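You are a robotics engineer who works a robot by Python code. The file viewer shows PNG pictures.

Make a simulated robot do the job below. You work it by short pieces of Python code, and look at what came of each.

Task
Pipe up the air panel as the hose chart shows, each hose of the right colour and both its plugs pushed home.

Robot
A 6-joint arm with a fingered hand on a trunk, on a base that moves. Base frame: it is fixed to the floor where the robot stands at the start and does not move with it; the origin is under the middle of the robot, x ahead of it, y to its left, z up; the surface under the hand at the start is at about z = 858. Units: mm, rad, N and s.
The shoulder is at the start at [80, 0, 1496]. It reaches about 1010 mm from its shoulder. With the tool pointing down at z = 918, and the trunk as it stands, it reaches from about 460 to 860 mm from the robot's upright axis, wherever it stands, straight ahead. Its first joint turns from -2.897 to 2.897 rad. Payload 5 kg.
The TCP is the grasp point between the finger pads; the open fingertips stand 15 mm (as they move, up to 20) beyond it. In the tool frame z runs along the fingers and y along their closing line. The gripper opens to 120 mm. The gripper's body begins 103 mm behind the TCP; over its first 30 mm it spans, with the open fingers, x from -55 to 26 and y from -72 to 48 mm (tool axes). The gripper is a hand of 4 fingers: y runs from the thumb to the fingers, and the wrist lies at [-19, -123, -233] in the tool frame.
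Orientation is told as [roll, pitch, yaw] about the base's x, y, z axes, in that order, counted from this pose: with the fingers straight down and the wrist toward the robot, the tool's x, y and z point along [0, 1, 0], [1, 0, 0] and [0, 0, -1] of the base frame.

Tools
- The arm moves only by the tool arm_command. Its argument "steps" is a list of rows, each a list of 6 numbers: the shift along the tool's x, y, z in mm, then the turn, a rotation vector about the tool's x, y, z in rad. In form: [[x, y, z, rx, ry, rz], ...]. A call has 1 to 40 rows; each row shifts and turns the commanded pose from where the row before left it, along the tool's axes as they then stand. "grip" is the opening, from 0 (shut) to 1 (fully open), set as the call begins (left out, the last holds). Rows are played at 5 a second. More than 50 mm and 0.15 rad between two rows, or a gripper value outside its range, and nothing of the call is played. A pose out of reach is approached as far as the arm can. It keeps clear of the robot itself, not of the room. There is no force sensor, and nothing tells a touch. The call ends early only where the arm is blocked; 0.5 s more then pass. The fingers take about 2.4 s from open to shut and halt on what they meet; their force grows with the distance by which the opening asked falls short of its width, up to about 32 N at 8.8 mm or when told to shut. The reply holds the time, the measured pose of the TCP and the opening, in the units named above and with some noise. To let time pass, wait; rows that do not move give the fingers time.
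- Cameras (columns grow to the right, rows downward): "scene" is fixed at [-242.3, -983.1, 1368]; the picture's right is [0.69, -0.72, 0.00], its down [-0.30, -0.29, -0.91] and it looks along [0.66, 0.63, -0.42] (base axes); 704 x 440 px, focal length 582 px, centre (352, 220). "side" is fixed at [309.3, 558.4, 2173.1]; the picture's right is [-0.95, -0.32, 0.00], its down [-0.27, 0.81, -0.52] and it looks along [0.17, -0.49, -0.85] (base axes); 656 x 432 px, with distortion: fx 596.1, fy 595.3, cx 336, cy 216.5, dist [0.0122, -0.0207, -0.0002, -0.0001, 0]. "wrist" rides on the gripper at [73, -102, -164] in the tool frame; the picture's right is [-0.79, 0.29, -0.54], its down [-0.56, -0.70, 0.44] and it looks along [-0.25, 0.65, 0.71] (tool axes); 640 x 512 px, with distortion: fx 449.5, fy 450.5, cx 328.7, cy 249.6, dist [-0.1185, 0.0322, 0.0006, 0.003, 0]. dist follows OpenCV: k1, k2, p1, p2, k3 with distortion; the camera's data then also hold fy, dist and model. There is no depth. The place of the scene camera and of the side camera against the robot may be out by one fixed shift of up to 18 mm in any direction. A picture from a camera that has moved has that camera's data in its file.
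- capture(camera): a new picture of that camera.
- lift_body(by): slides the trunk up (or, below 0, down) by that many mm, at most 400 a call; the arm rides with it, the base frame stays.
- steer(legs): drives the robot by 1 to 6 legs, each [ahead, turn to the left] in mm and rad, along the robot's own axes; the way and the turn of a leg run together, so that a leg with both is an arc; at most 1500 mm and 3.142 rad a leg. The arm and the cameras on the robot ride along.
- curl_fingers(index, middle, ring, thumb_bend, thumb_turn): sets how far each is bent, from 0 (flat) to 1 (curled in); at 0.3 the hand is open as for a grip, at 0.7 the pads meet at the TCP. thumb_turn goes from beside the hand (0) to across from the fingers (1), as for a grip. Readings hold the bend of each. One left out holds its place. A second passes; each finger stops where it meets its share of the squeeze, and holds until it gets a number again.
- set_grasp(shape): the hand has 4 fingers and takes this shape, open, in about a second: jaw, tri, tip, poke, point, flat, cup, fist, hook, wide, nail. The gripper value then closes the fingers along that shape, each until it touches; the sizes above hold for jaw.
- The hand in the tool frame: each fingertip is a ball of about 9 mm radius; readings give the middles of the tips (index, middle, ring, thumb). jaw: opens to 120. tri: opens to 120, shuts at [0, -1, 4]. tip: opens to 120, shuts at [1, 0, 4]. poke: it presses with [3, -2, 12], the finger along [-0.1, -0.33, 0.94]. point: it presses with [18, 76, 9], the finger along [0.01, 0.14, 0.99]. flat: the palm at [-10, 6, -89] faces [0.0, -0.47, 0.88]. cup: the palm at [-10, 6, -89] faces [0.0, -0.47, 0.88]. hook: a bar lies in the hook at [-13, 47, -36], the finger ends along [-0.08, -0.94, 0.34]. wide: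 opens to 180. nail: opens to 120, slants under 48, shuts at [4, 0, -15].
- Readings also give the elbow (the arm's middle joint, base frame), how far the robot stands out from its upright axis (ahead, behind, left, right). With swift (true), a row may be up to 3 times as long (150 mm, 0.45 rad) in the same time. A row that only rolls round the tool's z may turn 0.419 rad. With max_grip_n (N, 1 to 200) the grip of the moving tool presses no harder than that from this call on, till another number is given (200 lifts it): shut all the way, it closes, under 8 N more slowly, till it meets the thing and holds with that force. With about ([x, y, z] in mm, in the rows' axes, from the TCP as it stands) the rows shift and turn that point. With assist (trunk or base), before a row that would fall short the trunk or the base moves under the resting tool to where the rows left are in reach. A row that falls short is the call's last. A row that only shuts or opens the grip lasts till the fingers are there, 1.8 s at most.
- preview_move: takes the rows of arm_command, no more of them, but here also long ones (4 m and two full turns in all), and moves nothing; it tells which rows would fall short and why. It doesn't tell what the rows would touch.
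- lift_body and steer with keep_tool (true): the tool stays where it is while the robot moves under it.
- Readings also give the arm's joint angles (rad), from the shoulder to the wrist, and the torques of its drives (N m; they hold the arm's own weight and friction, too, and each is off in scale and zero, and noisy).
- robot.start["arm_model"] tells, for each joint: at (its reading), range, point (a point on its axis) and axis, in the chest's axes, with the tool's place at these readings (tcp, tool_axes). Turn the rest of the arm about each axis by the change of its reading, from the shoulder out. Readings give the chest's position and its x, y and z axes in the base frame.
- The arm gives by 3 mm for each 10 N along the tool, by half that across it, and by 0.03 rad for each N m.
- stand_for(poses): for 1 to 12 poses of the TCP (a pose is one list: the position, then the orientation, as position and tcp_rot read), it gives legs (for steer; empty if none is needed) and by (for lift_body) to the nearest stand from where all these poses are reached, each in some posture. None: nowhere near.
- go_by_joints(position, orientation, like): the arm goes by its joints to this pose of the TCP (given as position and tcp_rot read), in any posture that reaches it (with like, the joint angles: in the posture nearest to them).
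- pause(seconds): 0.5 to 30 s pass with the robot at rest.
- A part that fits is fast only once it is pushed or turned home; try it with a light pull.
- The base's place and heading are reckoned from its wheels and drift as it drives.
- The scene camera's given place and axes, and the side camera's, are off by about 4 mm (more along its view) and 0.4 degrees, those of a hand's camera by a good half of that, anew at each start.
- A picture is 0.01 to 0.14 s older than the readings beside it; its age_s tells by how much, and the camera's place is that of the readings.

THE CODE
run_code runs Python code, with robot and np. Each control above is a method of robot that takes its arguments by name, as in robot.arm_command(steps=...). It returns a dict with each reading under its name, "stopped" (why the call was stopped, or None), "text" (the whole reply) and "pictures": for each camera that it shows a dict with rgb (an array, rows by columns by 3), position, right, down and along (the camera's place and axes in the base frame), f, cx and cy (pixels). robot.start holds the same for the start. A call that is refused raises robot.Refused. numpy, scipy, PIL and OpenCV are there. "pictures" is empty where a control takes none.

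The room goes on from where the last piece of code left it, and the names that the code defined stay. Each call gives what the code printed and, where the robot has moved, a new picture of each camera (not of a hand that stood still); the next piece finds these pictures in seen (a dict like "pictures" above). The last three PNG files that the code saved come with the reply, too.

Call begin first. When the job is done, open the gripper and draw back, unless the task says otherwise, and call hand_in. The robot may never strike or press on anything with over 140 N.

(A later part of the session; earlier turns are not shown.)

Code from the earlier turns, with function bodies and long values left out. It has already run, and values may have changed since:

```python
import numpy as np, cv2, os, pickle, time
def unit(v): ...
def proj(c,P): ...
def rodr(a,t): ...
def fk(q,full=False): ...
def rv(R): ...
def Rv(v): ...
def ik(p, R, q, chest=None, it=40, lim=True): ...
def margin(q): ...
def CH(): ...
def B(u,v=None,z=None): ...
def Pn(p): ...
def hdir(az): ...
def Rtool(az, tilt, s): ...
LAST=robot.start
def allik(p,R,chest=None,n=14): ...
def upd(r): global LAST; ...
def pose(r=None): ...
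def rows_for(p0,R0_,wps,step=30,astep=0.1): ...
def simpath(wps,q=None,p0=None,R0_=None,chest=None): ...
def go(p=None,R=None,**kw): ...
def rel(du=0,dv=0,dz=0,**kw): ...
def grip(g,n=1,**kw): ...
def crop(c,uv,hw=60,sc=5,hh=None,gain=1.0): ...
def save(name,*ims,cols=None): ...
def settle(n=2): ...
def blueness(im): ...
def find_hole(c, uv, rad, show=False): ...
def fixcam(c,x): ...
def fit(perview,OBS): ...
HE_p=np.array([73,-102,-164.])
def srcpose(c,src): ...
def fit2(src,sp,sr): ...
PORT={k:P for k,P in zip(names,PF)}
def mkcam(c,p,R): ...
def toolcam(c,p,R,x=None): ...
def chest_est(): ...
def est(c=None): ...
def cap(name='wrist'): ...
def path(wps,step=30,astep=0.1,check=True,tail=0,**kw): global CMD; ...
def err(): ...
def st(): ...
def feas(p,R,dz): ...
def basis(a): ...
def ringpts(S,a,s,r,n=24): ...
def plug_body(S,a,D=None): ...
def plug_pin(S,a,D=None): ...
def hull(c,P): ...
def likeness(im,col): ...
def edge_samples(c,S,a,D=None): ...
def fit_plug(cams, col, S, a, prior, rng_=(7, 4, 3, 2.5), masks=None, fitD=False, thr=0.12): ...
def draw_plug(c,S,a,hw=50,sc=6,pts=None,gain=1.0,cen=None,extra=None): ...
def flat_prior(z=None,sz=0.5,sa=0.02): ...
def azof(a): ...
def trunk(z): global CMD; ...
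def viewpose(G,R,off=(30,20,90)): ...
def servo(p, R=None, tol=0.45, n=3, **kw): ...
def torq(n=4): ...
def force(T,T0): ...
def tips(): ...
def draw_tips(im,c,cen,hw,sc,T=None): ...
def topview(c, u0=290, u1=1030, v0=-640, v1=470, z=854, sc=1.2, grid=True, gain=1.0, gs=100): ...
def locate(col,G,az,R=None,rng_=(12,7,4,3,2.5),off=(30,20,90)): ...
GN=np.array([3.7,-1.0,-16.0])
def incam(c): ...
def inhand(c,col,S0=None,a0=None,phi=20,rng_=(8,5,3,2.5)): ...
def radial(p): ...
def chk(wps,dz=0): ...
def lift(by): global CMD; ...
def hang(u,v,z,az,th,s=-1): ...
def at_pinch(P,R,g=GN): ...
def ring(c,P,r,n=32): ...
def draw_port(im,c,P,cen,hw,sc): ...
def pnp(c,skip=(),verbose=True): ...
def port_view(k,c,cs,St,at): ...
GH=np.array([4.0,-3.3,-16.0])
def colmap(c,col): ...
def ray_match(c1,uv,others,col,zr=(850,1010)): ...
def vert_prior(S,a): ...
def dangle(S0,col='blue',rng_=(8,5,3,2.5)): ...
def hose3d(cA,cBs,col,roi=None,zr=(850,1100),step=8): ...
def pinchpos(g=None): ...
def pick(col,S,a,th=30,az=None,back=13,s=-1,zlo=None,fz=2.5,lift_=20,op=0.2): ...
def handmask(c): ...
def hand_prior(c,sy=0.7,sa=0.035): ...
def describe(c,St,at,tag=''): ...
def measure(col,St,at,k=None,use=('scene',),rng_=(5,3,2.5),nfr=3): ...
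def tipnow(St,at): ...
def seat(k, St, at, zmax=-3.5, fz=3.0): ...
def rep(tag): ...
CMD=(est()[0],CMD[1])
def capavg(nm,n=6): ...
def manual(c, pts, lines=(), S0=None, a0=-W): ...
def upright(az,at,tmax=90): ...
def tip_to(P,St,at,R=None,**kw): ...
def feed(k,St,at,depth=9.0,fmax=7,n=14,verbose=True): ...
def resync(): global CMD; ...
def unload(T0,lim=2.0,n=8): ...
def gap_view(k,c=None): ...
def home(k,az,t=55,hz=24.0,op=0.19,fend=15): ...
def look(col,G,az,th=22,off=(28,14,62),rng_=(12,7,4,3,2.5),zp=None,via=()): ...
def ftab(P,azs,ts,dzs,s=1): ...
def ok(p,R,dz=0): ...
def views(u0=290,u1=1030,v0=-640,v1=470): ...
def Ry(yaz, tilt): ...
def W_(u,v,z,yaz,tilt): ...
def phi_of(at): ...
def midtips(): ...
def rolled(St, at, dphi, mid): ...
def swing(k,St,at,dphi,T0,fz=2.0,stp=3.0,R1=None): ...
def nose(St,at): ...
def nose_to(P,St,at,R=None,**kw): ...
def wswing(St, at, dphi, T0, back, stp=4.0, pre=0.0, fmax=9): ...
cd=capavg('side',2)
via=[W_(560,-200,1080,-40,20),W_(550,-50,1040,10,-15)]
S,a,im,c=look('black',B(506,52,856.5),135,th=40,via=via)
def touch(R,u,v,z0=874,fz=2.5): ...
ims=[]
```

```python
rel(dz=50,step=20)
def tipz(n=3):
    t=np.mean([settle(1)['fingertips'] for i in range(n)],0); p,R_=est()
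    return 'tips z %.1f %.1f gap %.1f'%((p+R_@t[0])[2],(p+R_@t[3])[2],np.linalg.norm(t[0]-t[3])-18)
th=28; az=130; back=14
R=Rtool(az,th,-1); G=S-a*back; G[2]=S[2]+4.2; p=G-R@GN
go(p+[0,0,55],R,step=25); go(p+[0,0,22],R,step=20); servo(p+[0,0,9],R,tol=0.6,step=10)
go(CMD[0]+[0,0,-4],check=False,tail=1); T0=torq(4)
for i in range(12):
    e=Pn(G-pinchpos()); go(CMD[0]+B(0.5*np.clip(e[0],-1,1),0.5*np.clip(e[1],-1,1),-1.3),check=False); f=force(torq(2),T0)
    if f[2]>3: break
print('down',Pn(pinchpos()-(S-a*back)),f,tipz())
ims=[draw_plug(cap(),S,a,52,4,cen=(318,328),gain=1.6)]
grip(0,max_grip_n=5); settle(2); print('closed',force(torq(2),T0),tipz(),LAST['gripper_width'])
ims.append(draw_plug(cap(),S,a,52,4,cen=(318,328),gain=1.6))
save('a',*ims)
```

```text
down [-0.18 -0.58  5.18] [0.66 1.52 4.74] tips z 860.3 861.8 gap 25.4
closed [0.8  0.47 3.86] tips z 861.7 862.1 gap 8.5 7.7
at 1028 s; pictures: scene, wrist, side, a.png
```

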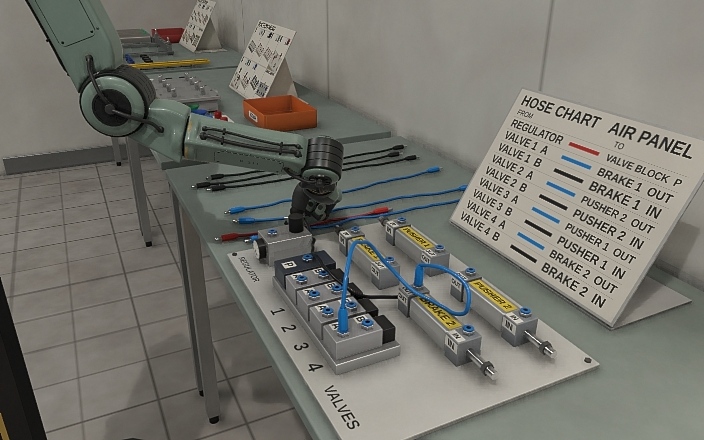

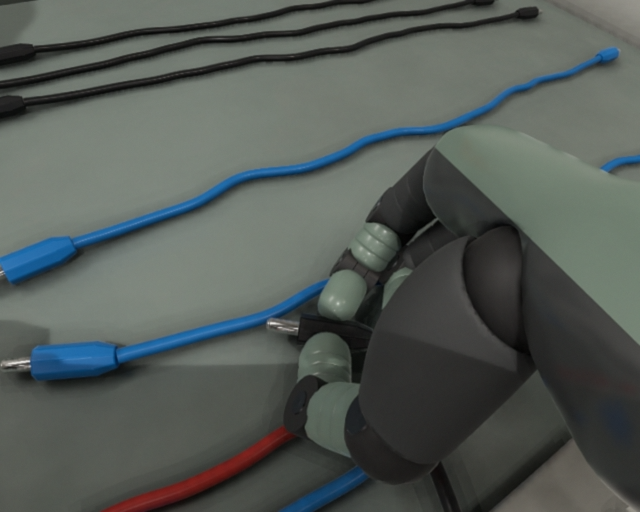

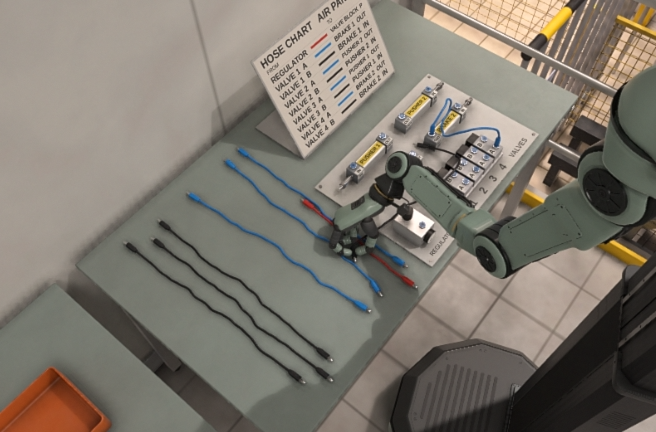

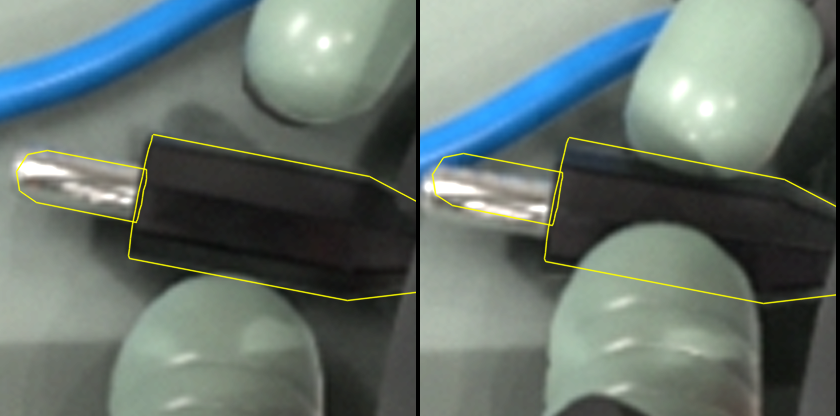

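```python
for i in range(3):
    rel(dz=-1.0,check=False); f=force(torq(2),T0); print(f,tipz())
    if f[2]>8: break
grip(0,max_grip_n=10); settle(1); print(force(torq(2),T0),tipz())
rel(dz=30,step=7,check=False,tail=1)
p,R=est(); St0=GN+np.array([np.cos(np.radians(28)),0,np.sin(np.radians(28))])*14+np.array([-np.sin(np.radians(28)),0,np.cos(np.radians(28))])*5+[0,-2,0]
St,at,S,a,ims=measure('black',St0,unit([np.cos(np.radians(28)),0,np.sin(np.radians(28))]),use=(),rng_=(7,4,3,2.5))
save('a',*ims)
```

```text
[-0.2  -0.13  6.69] tips z 861.5 862.8 gap 9.0
[0.4  0.89 6.35] tips z 861.2 862.5 gap 9.0
[-1.42  1.36  8.62] tips z 861.4 862.5 gap 10.2
[-0.77  0.49  9.12] tips z 861.9 862.7 gap 8.5
meas n46 rms0.42 S [14.1  -2.94 -3.95] phi 30.6 yaw -3.8 grip 13.9 off [-2.93 -0.22  4.93] w 5.3
at 1038 s; pictures: scene, wrist, side, a.png
```

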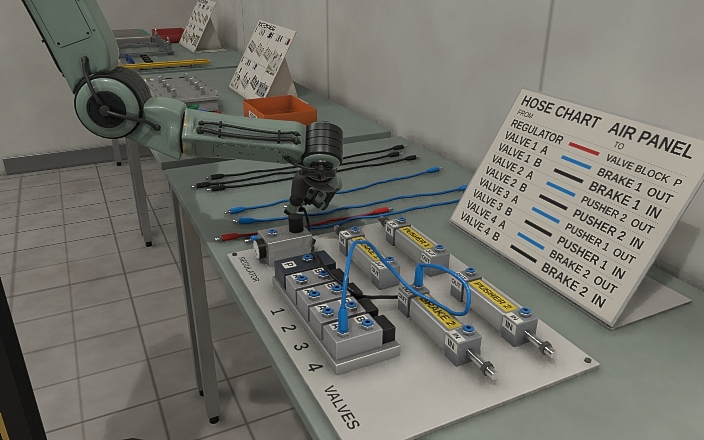

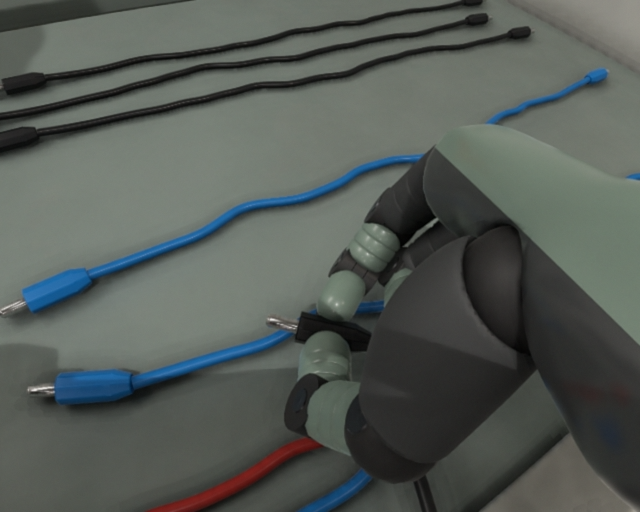

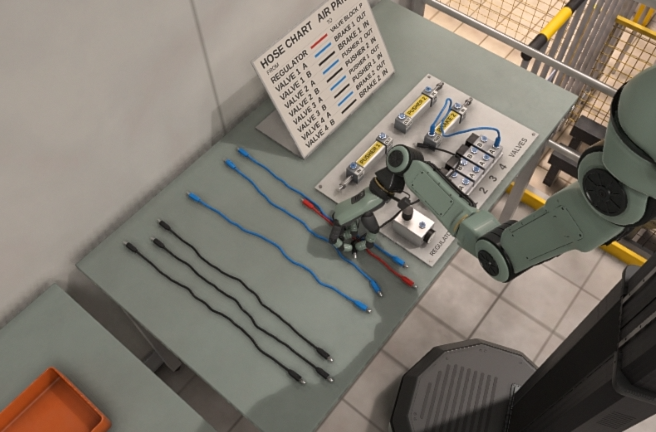

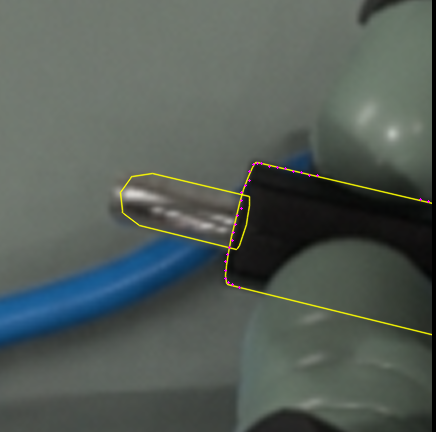

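```python
grip(0,max_grip_n=14)
up=[W_(510,30,980,30,-35),W_(520,-60,1150,10,-60),W_(520,-190,1320,0,-90),W_(520,-260,1430,0,-105),W_(520,-260,1520,0,-110)]
chk(up); path(up,step=22,astep=0.08,tail=3); st()
```

```text
sim err 0.0 margin 0.13 jump 0.09 [ 1.33  0.68  1.52  1.97 -1.64  0.9 ]
t 1046.4 P [ 526.85 -245.99 1521.67] err [ 3.55 -2.39 -0.04] [-0.11  0.19  0.28] w 4.6 q [ 1.32  0.69  1.5   1.97 -1.65  0.9 ] chz 1546.6
at 1047 s; pictures: scene, wrist, side
```

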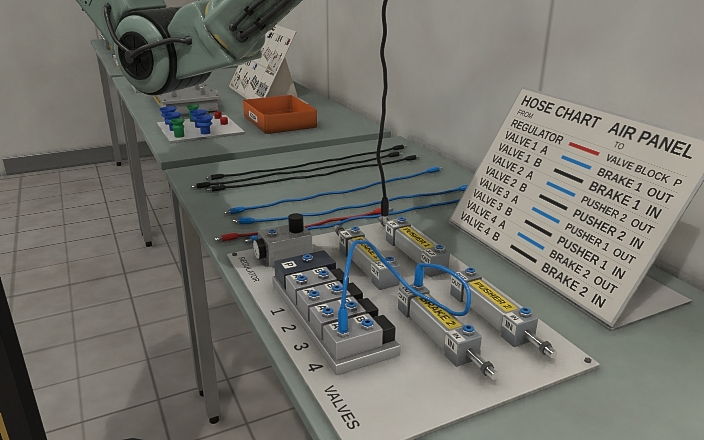

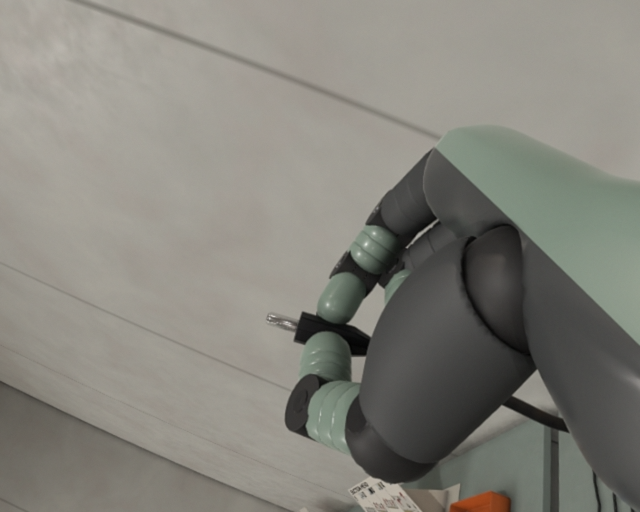

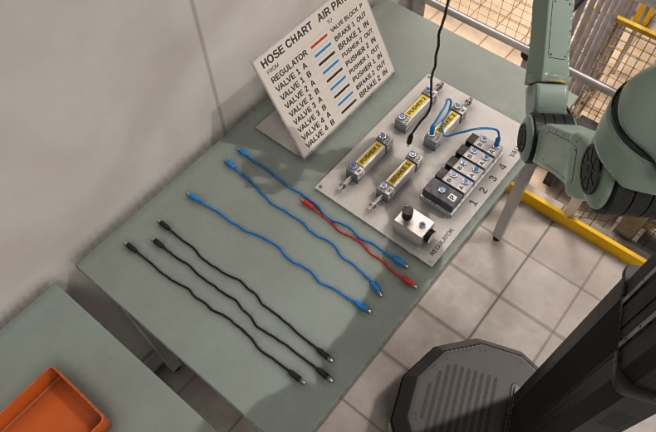

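```python
w=[W_(500,36,1510,5,-110)]; chk(w); path(w,step=14,tail=3)
w=[W_(500,36,1435,5,-110)]; chk(w); path(w,step=14,tail=12)
src='''
def hangtip(col,G,n=4,hw=26):
    # lowest point of a hanging hose near G, from the two fixed cameras (mean over a swing)
    out=[]
    for i in range(n):
        cs=cap('scene'); cd=cap('side'); settle(1)
        best=None
        for du in range(-40,41,4):
            for dv in range(-40,41,4):
                for dz in range(-24,25,4):
                    pass
        out.append((cs,cd))
    return out
'''
ims=[]
G=B(510,36,880)
for i in range(3):
    cs=cap('scene');cd=cap('side'); settle(1)
    ims+=[crop(cs,proj(cs,G)[0],30,5,gain=1.3),crop(cd,proj(cd,G)[0],30,5,gain=1.3)]
save('a',*ims,cols=6); print(proj(cs,G),proj(cd,G)); print(Pn(pinchpos(GH)))
```

```text
sim err 0.0 margin 0.33 jump 0.12 [ 0.9   0.27  2.24  1.71 -1.33  1.13]
sim err 0.0 margin 0.36 jump 0.08 [ 0.9   0.14  2.14  1.76 -1.36  0.89]
[[300.51 211.42]] [[354.97 243.48]]
[ 503.49   33.1  1435.94]
at 1059 s; pictures: scene, wrist, side, a.png
```

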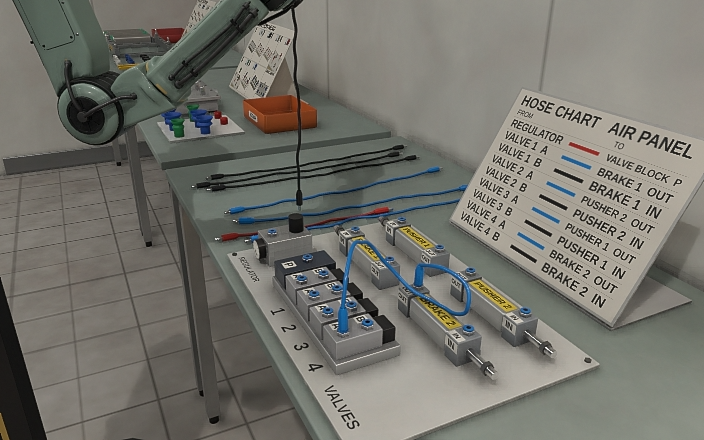

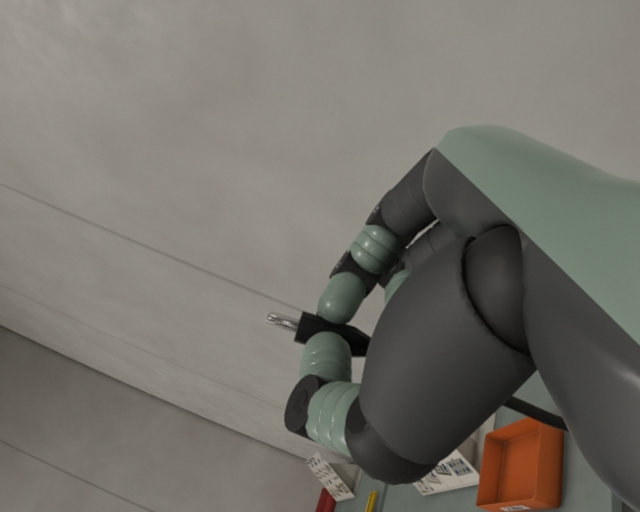

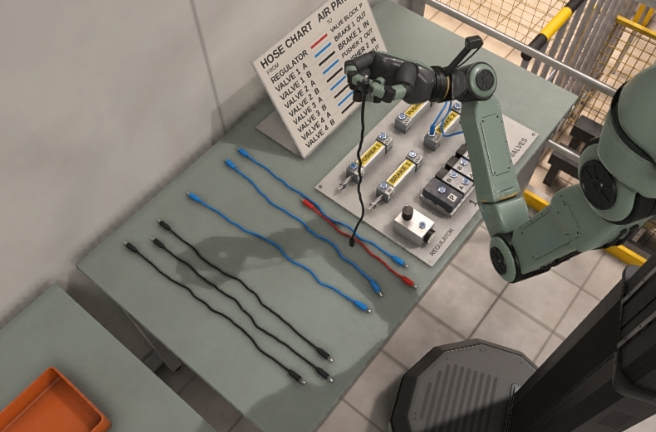

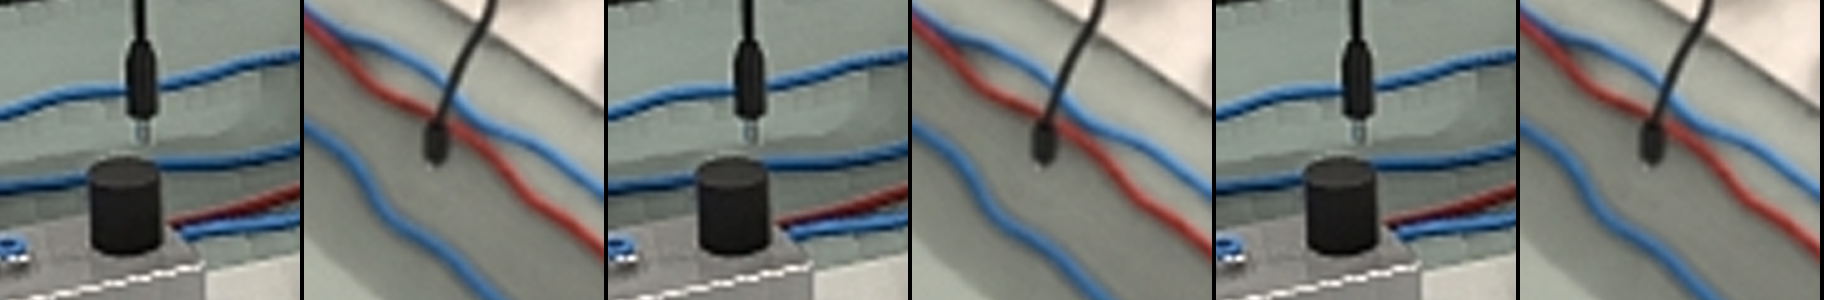

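```python
lay=[W_(502,24,1404,5,-110),W_(500,-35,1368,0,-100),W_(505,-125,1300,0,-85),W_(515,-200,1225,-5,-50),W_(505,-250,1160,-25,-5),W_(470,-320,1110,-45,35),W_(425,-415,1065,-45,58)]
chk(lay); path(lay[:1],step=7,tail=1); path(lay[1:],step=20,astep=0.09,tail=2)
St,at,S,a,ims=measure('black',St,at,k='4B')
save('a',*ims)
```

```text
sim err 0.0 margin 0.10 jump 0.12 [ 0.9   0.19  1.63 -1.   -1.26 -0.09]
meas n[23, 27] rms0.56 dtip[-1.6 -1.   1.4] S [15.23 -3.51 -5.04] phi 41.2 yaw -3.0 grip 14.6 off [-0.2  -0.69  0.18] w 5.0
   tip-port [ -2.75  -0.45 122.06] axis [-0.16 -0.08 -0.98]
at 1070 s; pictures: scene, wrist, side, a.png
```

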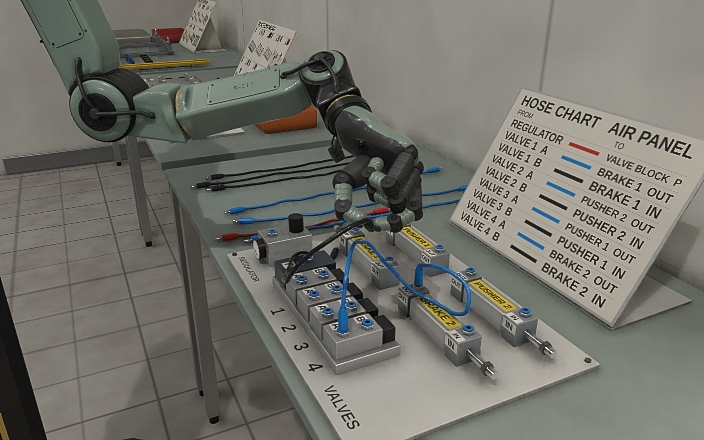

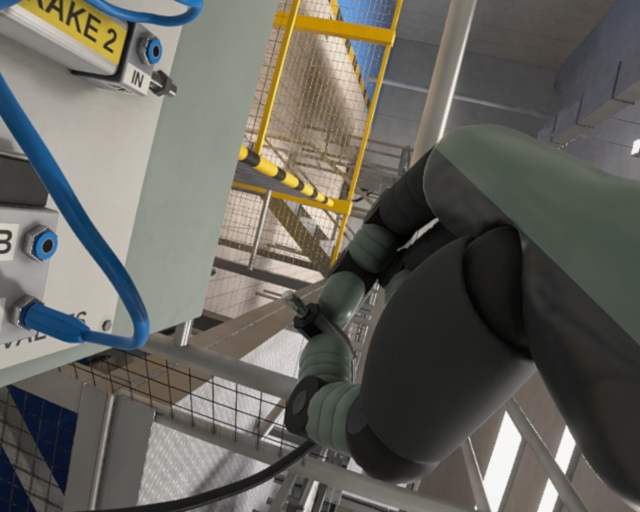

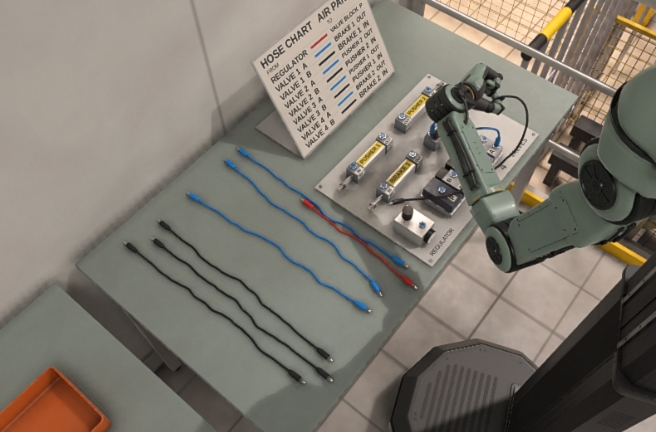

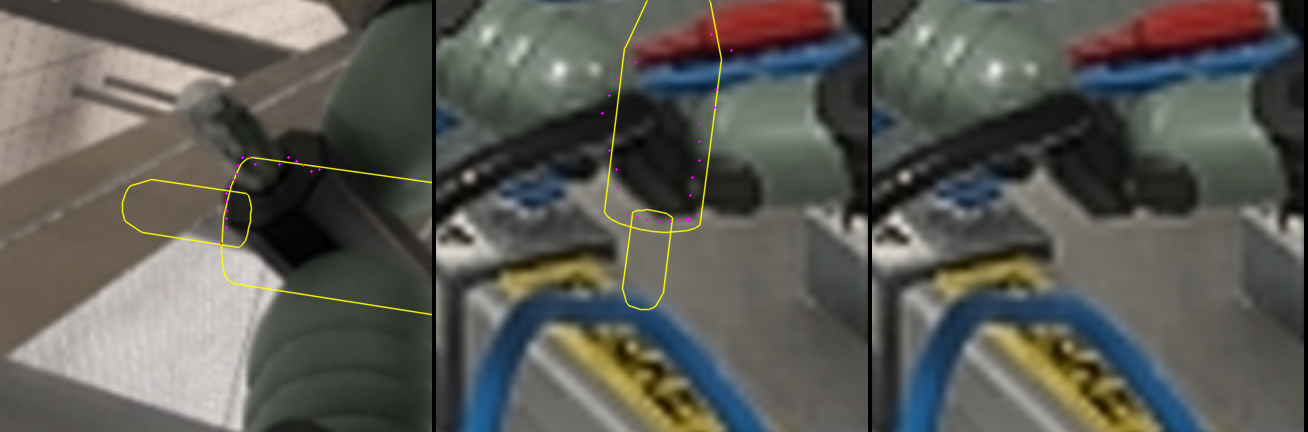

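```python
c=capavg('wrist',3); ims=[]
for ph in (-20,-35,-50):
    S_,a_=rolled(np.array([14.1,-2.94,-3.95]),unit([np.cos(np.radians(30.6)),-0.06,np.sin(np.radians(30.6))]),ph-30.6,midtips())
    S_=S_+a_*3
    S2,a2,im=inhand(c,'black',S_,a_,rng_=(6,4,3,2.5)); ims.append(np.clip(im*1.6,0,255).astype(np.uint8))
cs=capavg('scene',3); cd=capavg('side',2)
save('a',*ims); save('b',crop(cs,(335,245),90,4,hh=80,gain=1.4),crop(cd,(455,160),90,4,hh=80,gain=1.2))
```

```text
inhand S [ 16.55  -3.13 -14.47] phi -22.8 yaw -2.7 grip at 11.1 off [ 1.92 -0.56  4.63] 35 0.32 w 5.0
inhand S [ 16.55  -3.14 -14.46] phi -22.8 yaw -2.7 grip at 11.1 off [ 1.91 -0.57  4.63] 35 0.31 w 5.0
inhand S [ 13.76  -2.9  -19.39] phi -43.3 yaw -2.7 grip at 9.9 off [ 2.08 -0.38  2.24] 33 0.79 w 5.0
at 1070 s; pictures: a.png, b.png
```

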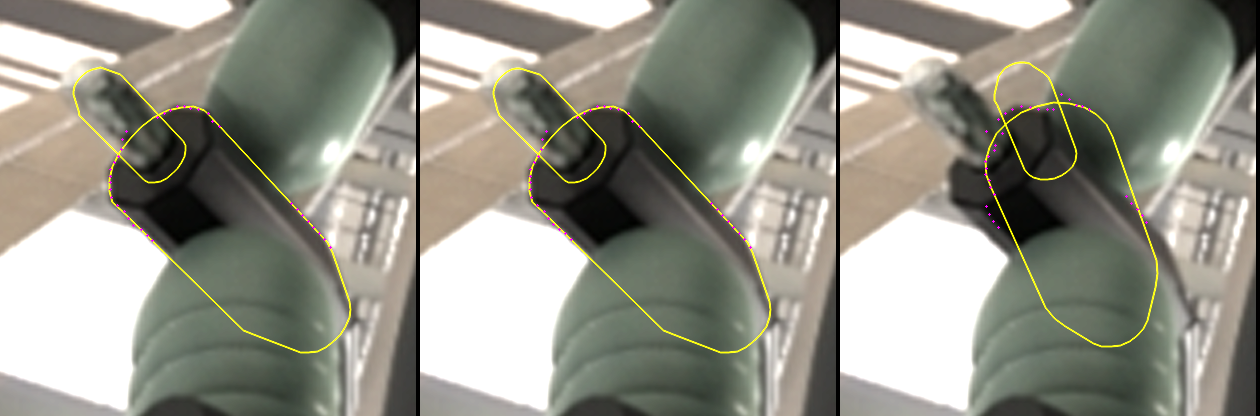

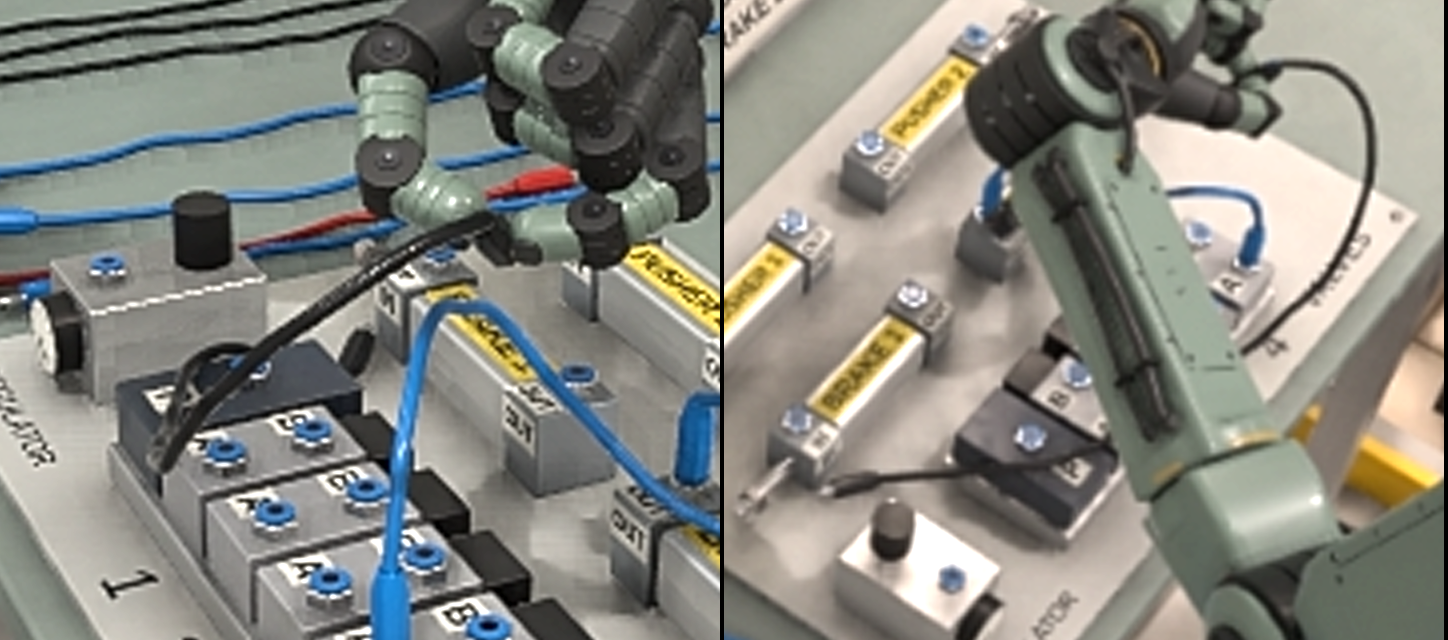

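```python
St,at=np.array([16.55,-3.13,-14.47]),unit([np.cos(np.radians(22.8)),-0.047,-np.sin(np.radians(22.8))])
w=[W_(480,-330,1075,-30,25),W_(550,-195,1010,0,-12),W_(550,-192,935,0,-12)]
chk(w); path(w,step=18,astep=0.08,tail=2)
St,at,S,a,ims=measure('black',St,at,use=(),rng_=(7,4,3,2.5))
save('a',*ims)
```

```text
sim err 0.0 margin 0.56 jump 0.11 [ 1.03  0.19  1.46  0.56 -1.27 -0.68]
meas n45 rms0.50 S [16.81 -3.14 -9.26] phi -2.4 yaw -2.2 grip 12.9 off [ 0.24 -0.49  6.29] w 4.9
at 1075 s; pictures: scene, wrist, side, a.png
```

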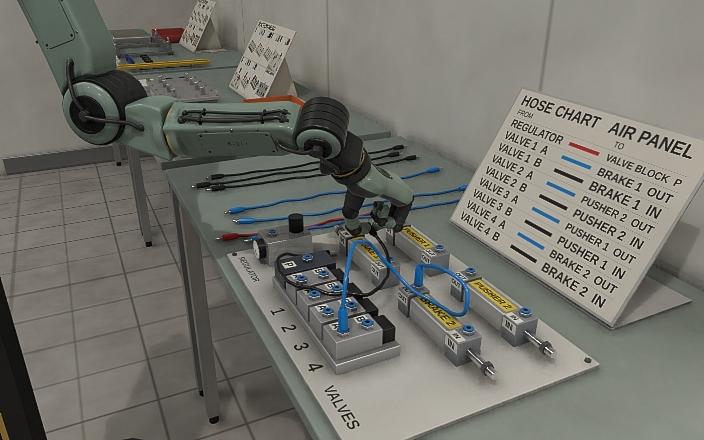

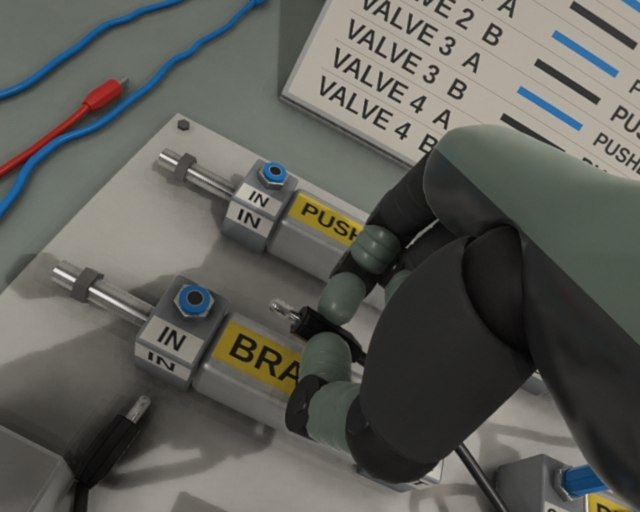

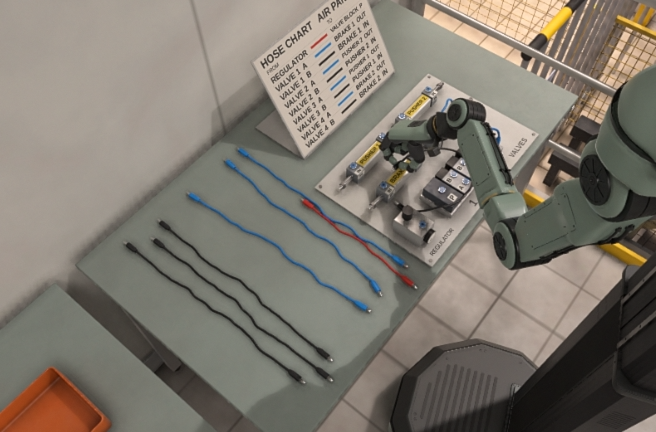

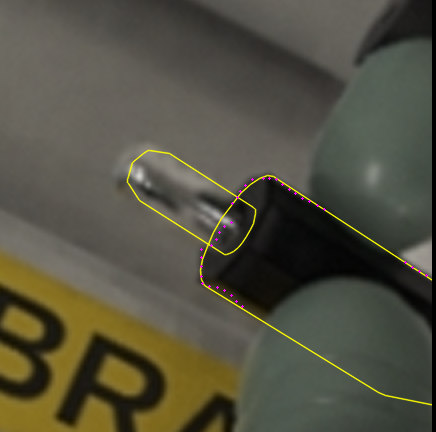

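```python
grip(0,max_grip_n=6); settle(1)
R=Ry(0,-10)
servo(B(550,-192,917)-R@(St-at*13)*1,R,step=6)
T0=torq(4); log=[]
for i in range(14):
    rel(dz=-1.5,check=False); f=force(torq(2),T0); log.append('%.1f:%.1f'%(pinchpos(GH)[2],f[2]))
    if f[2]>2.5: break
print(' '.join(log))
St,at,S,a,ims=measure('black',St,at,use=(),rng_=(7,4,3,2.5)); print(Pn(S),Pn(a),tipz())
save('a',*ims)
```

```text
922.3:-0.7 920.2:0.2 918.9:-0.1 917.5:-0.1 916.2:0.1 914.1:-0.3 912.7:-0.7 911.5:1.1 910.6:1.9 910.0:2.9
meas n43 rms0.49 S [15.82 -3.81 -8.51] phi 7.2 yaw -2.2 grip 12.0 off [-0.73 -0.45  5.67] w 5.5
[ 549.9  -180.98  904.16] [-0.03  1.    0.05] tips z 909.4 910.5 gap 7.8
at 1094 s; pictures: scene, wrist, side, a.png
```

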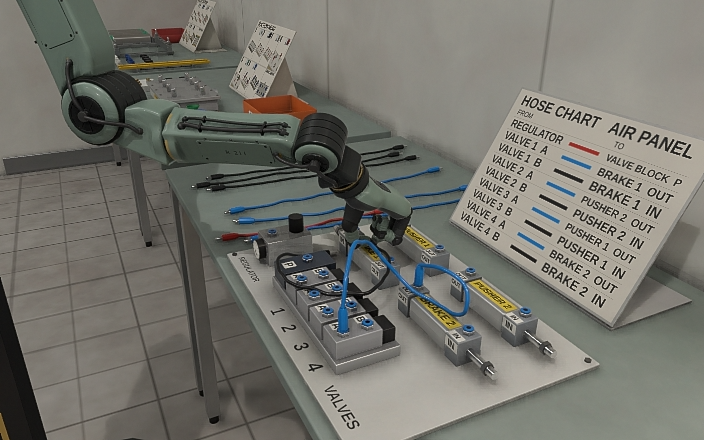

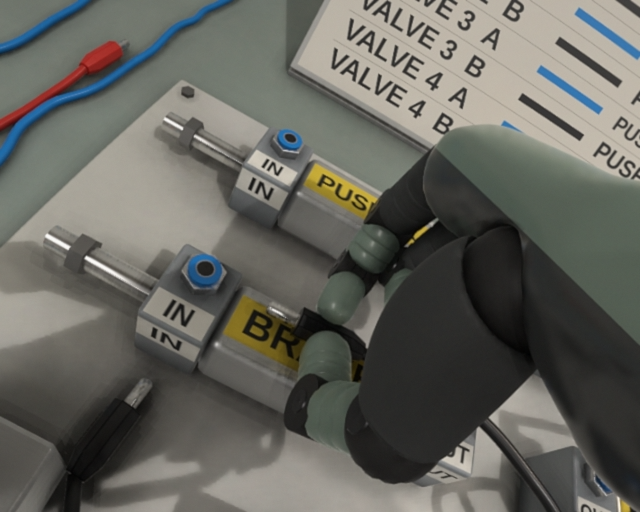

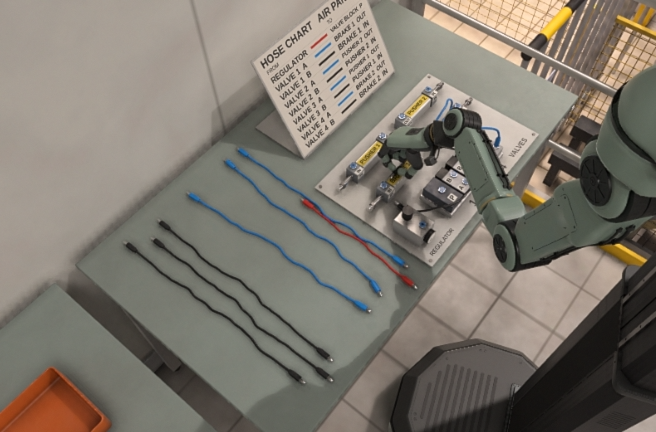

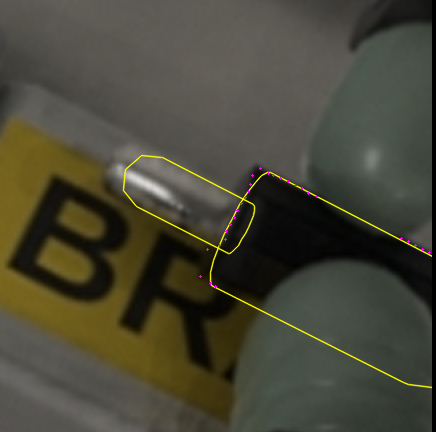

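```python
ims=[]; Pp=CMD[0]+CMD[1]@GH; th=10
def tiltto(th1,fz=3.0):
    global th,Pp
    log=[]
    while th<th1-0.1:
        th=min(th1,th+4.5); R=Ry(0,-th); go(Pp-R@GH,R,check=False); f=force(torq(2),T0)
        Pp[2]+=np.clip((f[2]-fz)*0.25,-0.6,0.8); log.append('%.0f:%.1f:%.1f'%(th,pinchpos(GH)[2],f[2]))
    print(' '.join(log))
for th1 in (27,45):
    ph=phi_of(at); tiltto(th1)
    St,at=rolled(St,at,th1-3-ph,midtips())
    St,at,S,a,im=measure('black',St,at,use=(),rng_=(7,4,3,2.5)); print(Pn(S),Pn(a),tipz()); ims.append(np.clip(im[0]*1.5,0,255).astype(np.uint8))
    if abs(phi_of(at)-th1)>12: break
save('a',*ims)
```

```text
14:909.5:3.1 19:909.2:0.9 24:909.0:2.3 27:908.0:1.2
meas n49 rms0.36 S [15.47 -2.7  -4.25] phi 25.6 yaw -2.3 grip 15.4 off [-2.33 -0.18  4.84] w 6.3
[ 551.35 -178.52  902.95] [-0.03  1.    0.02] tips z 907.7 908.3 gap 8.2
32:908.5:0.4 36:907.6:2.4 40:908.7:3.9 45:909.5:8.2
meas n47 rms0.39 S [13.16 -2.55 -2.04] phi 35.1 yaw -1.8 grip 15.4 off [-3.39 -0.17  4.81] w 5.5
[ 552.35 -178.37  905.85] [-0.02  0.99  0.14] tips z 909.4 909.2 gap 8.2
at 1109 s; pictures: scene, wrist, side, a.png
```

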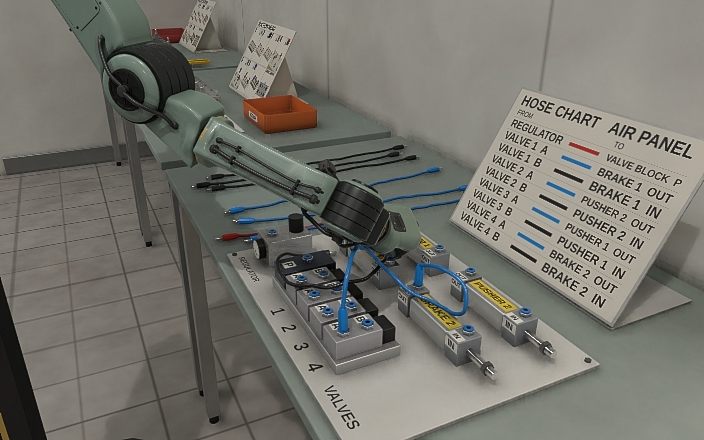

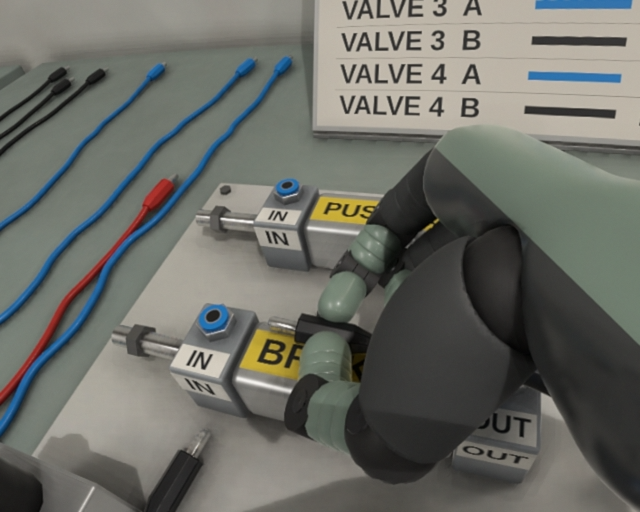

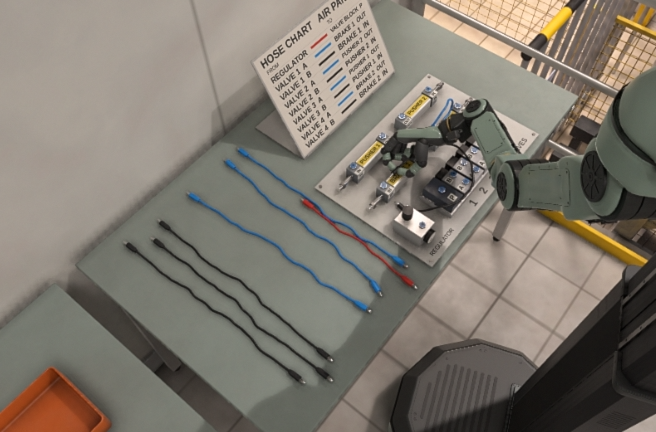

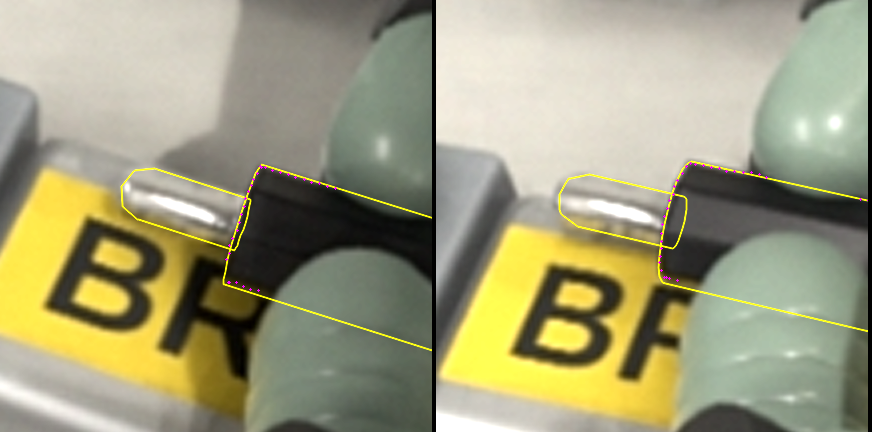

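```python
R=Ry(0,-38); go(Pp-R@GH,R,check=False); grip(0,max_grip_n=24); settle(1)
rel(dz=14,step=7,check=False); resync()
src='''
def track(col,St,at,tag=''):
    c=cap(); pr,mid=hand_prior(c); best=None; ct=incam(c); m=handmask(c)
    for d in (0,-14,14):
        S0,a0=rolled(St,at,d,mid); S1,a1,inf=fit_plug([ct],col,S0,a0,pr,rng_=(6,4,2.5),masks=[m])
        sc=inf['n']/(0.3+inf['rms'])
        if best is None or sc>best[0]: best=(sc,S1,a1,inf)
    _,S1,a1,inf=best; describe(c,S1,a1,'%s t%.1f n%d rms%.2f'%(tag,LAST['time'],inf['n'],inf['rms']))
    return S1,a1,draw_plug(ct,S1,a1,46,3,inf['pts'][0],cen=(312,325),gain=1.5 if col=='black' else 1)
'''
open('lib25.py','w').write(src); exec(src)
ims=[]
for w in [W_(545,-200,950,-10,-25),W_(530,-230,965,-30,5),W_(510,-255,975,-45,30),W_(495,-270,985,-50,52)]:
    go(*w,step=15,astep=0.09,tail=1); St,at,im=track('black',St,at); ims.append(im)
    if phi_of(at)<15: break
save('a',*ims)
```

```text
t1113.5 n49 rms0.47 S [13.97 -2.55 -2.  ] phi 30.6 yaw -2.5 grip 15.4 off [-2.97 -0.06  5.01] w 2.0
 t1115.6 n50 rms0.46 S [15.76 -2.46 -3.74] phi 17.2 yaw -1.8 grip 12.7 off [-2.25 -0.41  7.22] w 1.6
 t1117.7 n48 rms0.47 S [16.   -2.75 -6.03] phi 9.3 yaw -1.7 grip 12.8 off [-1.1  -0.37  6.62] w 3.0
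at 1118 s; pictures: scene, wrist, side, a.png
```

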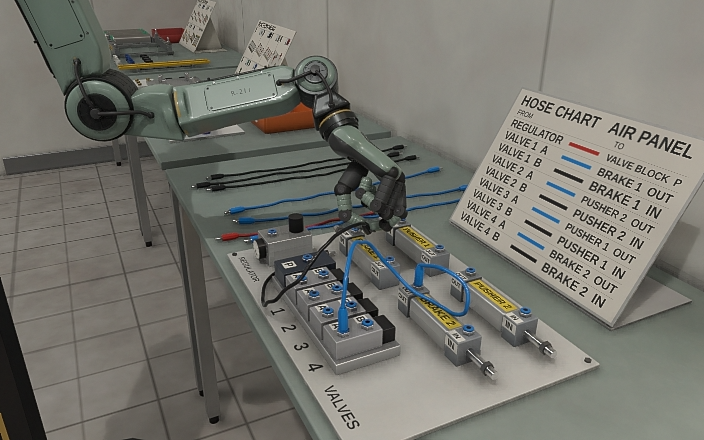

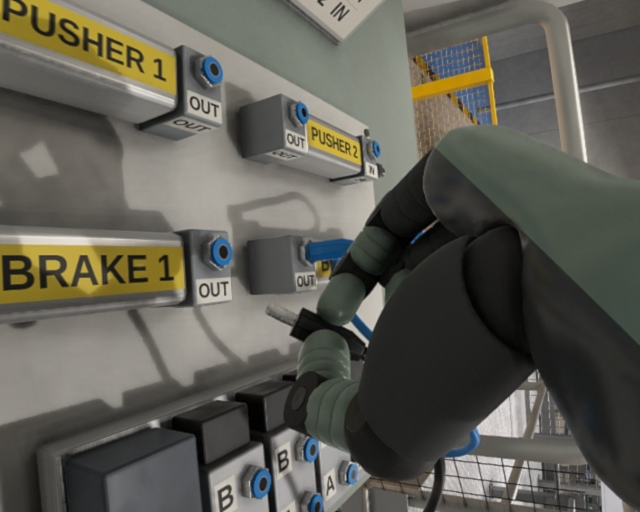

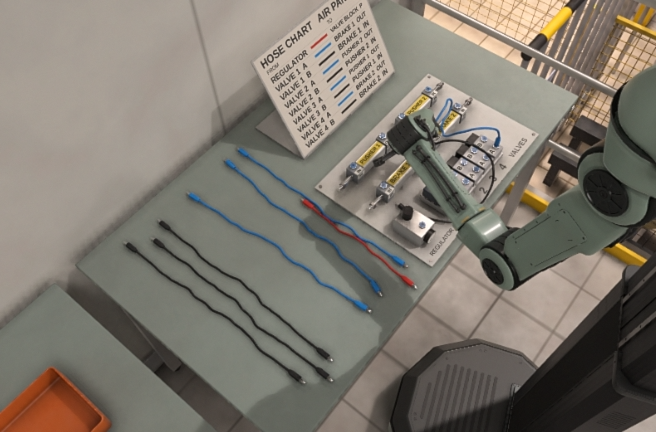

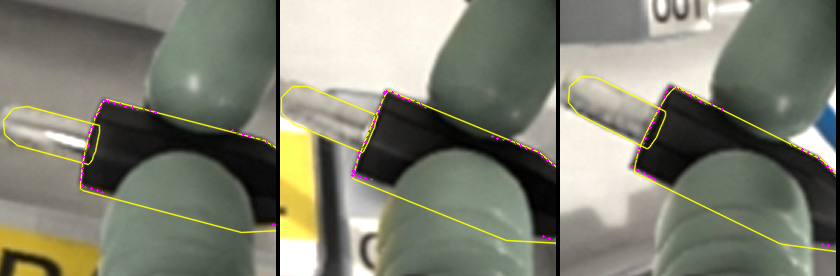

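```python
grip(0,max_grip_n=14)
def pv(wps):
    rows=rows_for(CMD[0],CMD[1],wps,150,0.4); r=robot.preview_move(steps=rows)
    return r.get('would fall short')
for k_ in ('3A','2A','1A','P','REG','B1IN','P1IN','3B','2B','1B'):
    out=[]
    for az in (-120,-105,-90,-75,-60,-45,-30,-15):
        R=Rtool(az,86,1); p=PORT[k_]+[0,0,23]-R@GH
        r=pv([(p+[0,0,40],R),(p,R)]); cp=Pn(p+R@HE_p)
        out.append('%d:%s(%d,%d)'%(az,'ok' if r is None else 'X',cp[0],cp[1]))
    print(k_,' '.join(out),'camz %.0f'%cp[2])
print(r)
```

```text
3A -120:ok(378,-190) -105:ok(331,-198) -90:ok(288,-219) -75:X(252,-249) -60:X(225,-288) -45:X(209,-333) -30:X(206,-380) -15:X(214,-427) camz 878
2A -120:ok(378,-140) -105:ok(331,-148) -90:ok(289,-169) -75:X(253,-199) -60:ok(226,-238) -45:X(210,-283) -30:X(206,-330) -15:X(215,-377) camz 878
1A -120:ok(379,-90) -105:ok(332,-98) -90:X(289,-119) -75:X(253,-149) -60:X(226,-188) -45:X(210,-233) -30:X(207,-280) -15:X(215,-327) camz 878
P -120:ok(413,-30) -105:ok(367,-39) -90:X(324,-59) -75:X(288,-90) -60:X(261,-129) -45:X(245,-173) -30:X(241,-221) -15:X(250,-267) camz 878
REG -120:ok(393,87) -105:ok(347,79) -90:X(304,58) -75:X(268,28) -60:X(241,-10) -45:X(225,-55) -30:X(221,-102) -15:X(230,-149) camz 878
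B1IN -120:X(541,46) -105:ok(494,37) -90:ok(452,17) -75:ok(415,-13) -60:ok(389,-52) -45:X(373,-96) -30:X(369,-144) -15:X(377,-190) camz 870
P1IN -120:X(641,45) -105:X(594,37) -90:ok(552,16) -75:ok(515,-14) -60:ok(489,-53) -45:X(473,-97) -30:X(469,-145) -15:X(477,-191) camz 870
3B -120:ok(415,-190) -105:ok(368,-199) -90:ok(325,-219) -75:X(289,-250) -60:X(262,-289) -45:X(246,-333) -30:X(243,-381) -15:X(251,-427) camz 878
2B -120:ok(415,-140) -105:ok(369,-149) -90:ok(326,-169) -75:X(290,-200) -60:ok(263,-239) -45:X(247,-283) -30:X(243,-331) -15:X(252,-377) camz 878
1B -120:ok(416,-90) -105:ok(369,-99) -90:ok(326,-119) -75:ok(290,-150) -60:X(263,-189) -45:X(247,-233) -30:X(244,-281) -15:X(252,-327) camz 878
row 5, 6, 7 (row 5: joint 6 at its end (1 is at the shoulder); short by 4.0 mm and 0.122 rad; another posture of the arm reaches the last pose; with assist the robot looks for a place from which the rows are in reach)
at 1118 s; pictures: scene, wrist, side
```

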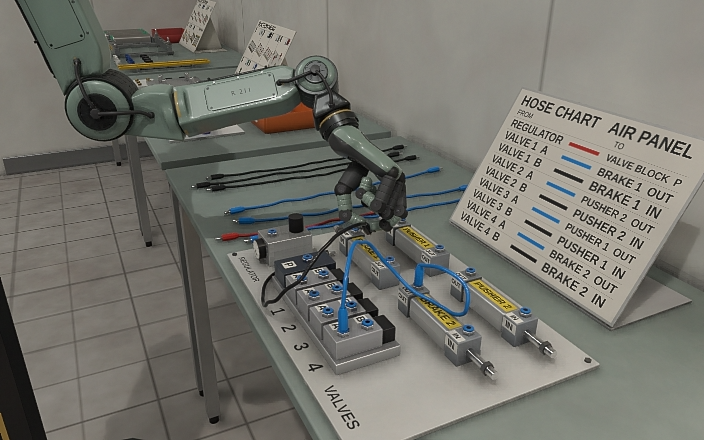

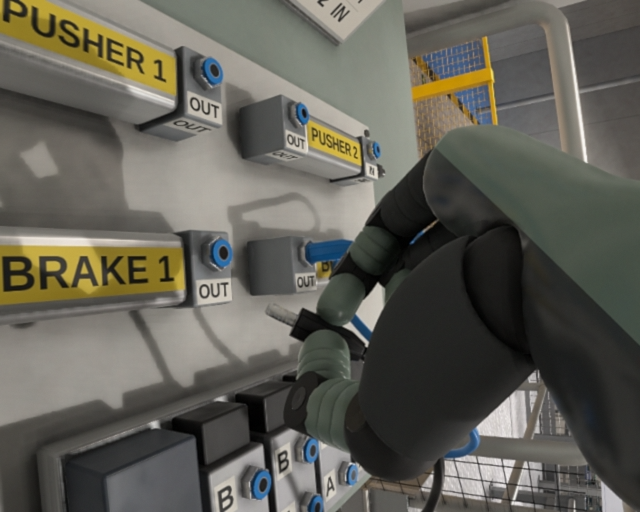

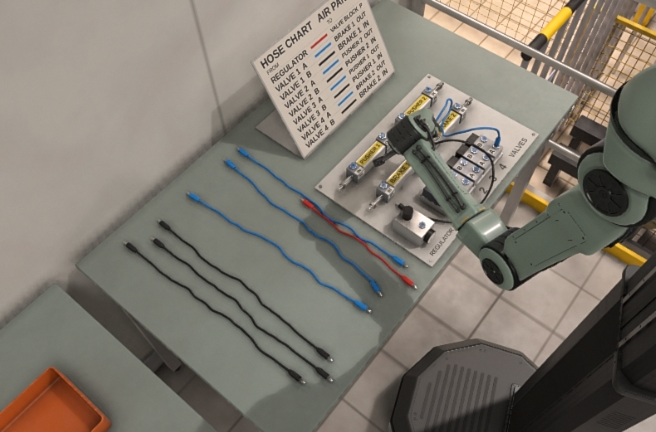

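```python
k='2B'; az=-105
R=upright(az,at,84); p=PORT[k]+[0,0,22]-R@(St+at*14)
w=[(p+B(25,25,30),Rtool(az-10,65,1)),(p+[0,0,15],R),(p,R)]
chk(w); path(w,step=15,astep=0.09,tail=2)
St,at,im=track('black',St,at)
St,at,S,a,ims=measure('black',St,at,k=k)
save('a',*ims)
```

```text
sim err 0.0 margin 0.68 jump 0.14 [ 0.7  -0.13  1.46 -1.64 -0.82  0.35]
 t1121.8 n49 rms0.51 S [15.75 -2.86 -6.41] phi 8.1 yaw -1.6 grip 12.8 off [-0.92 -0.39  6.41] w 2.7
meas n[49, 30] rms0.39 dtip[ 0.2 -0.9 -0.2] S [15.88 -2.72 -6.  ] phi 10.3 yaw -0.5 grip 13.2 off [-1.14 -0.49  6.25] w 2.7
   tip-port [ 0.44 -0.66 20.65] axis [ 0.01 -0.02 -1.  ]
at 1122 s; pictures: scene, wrist, side, a.png
```

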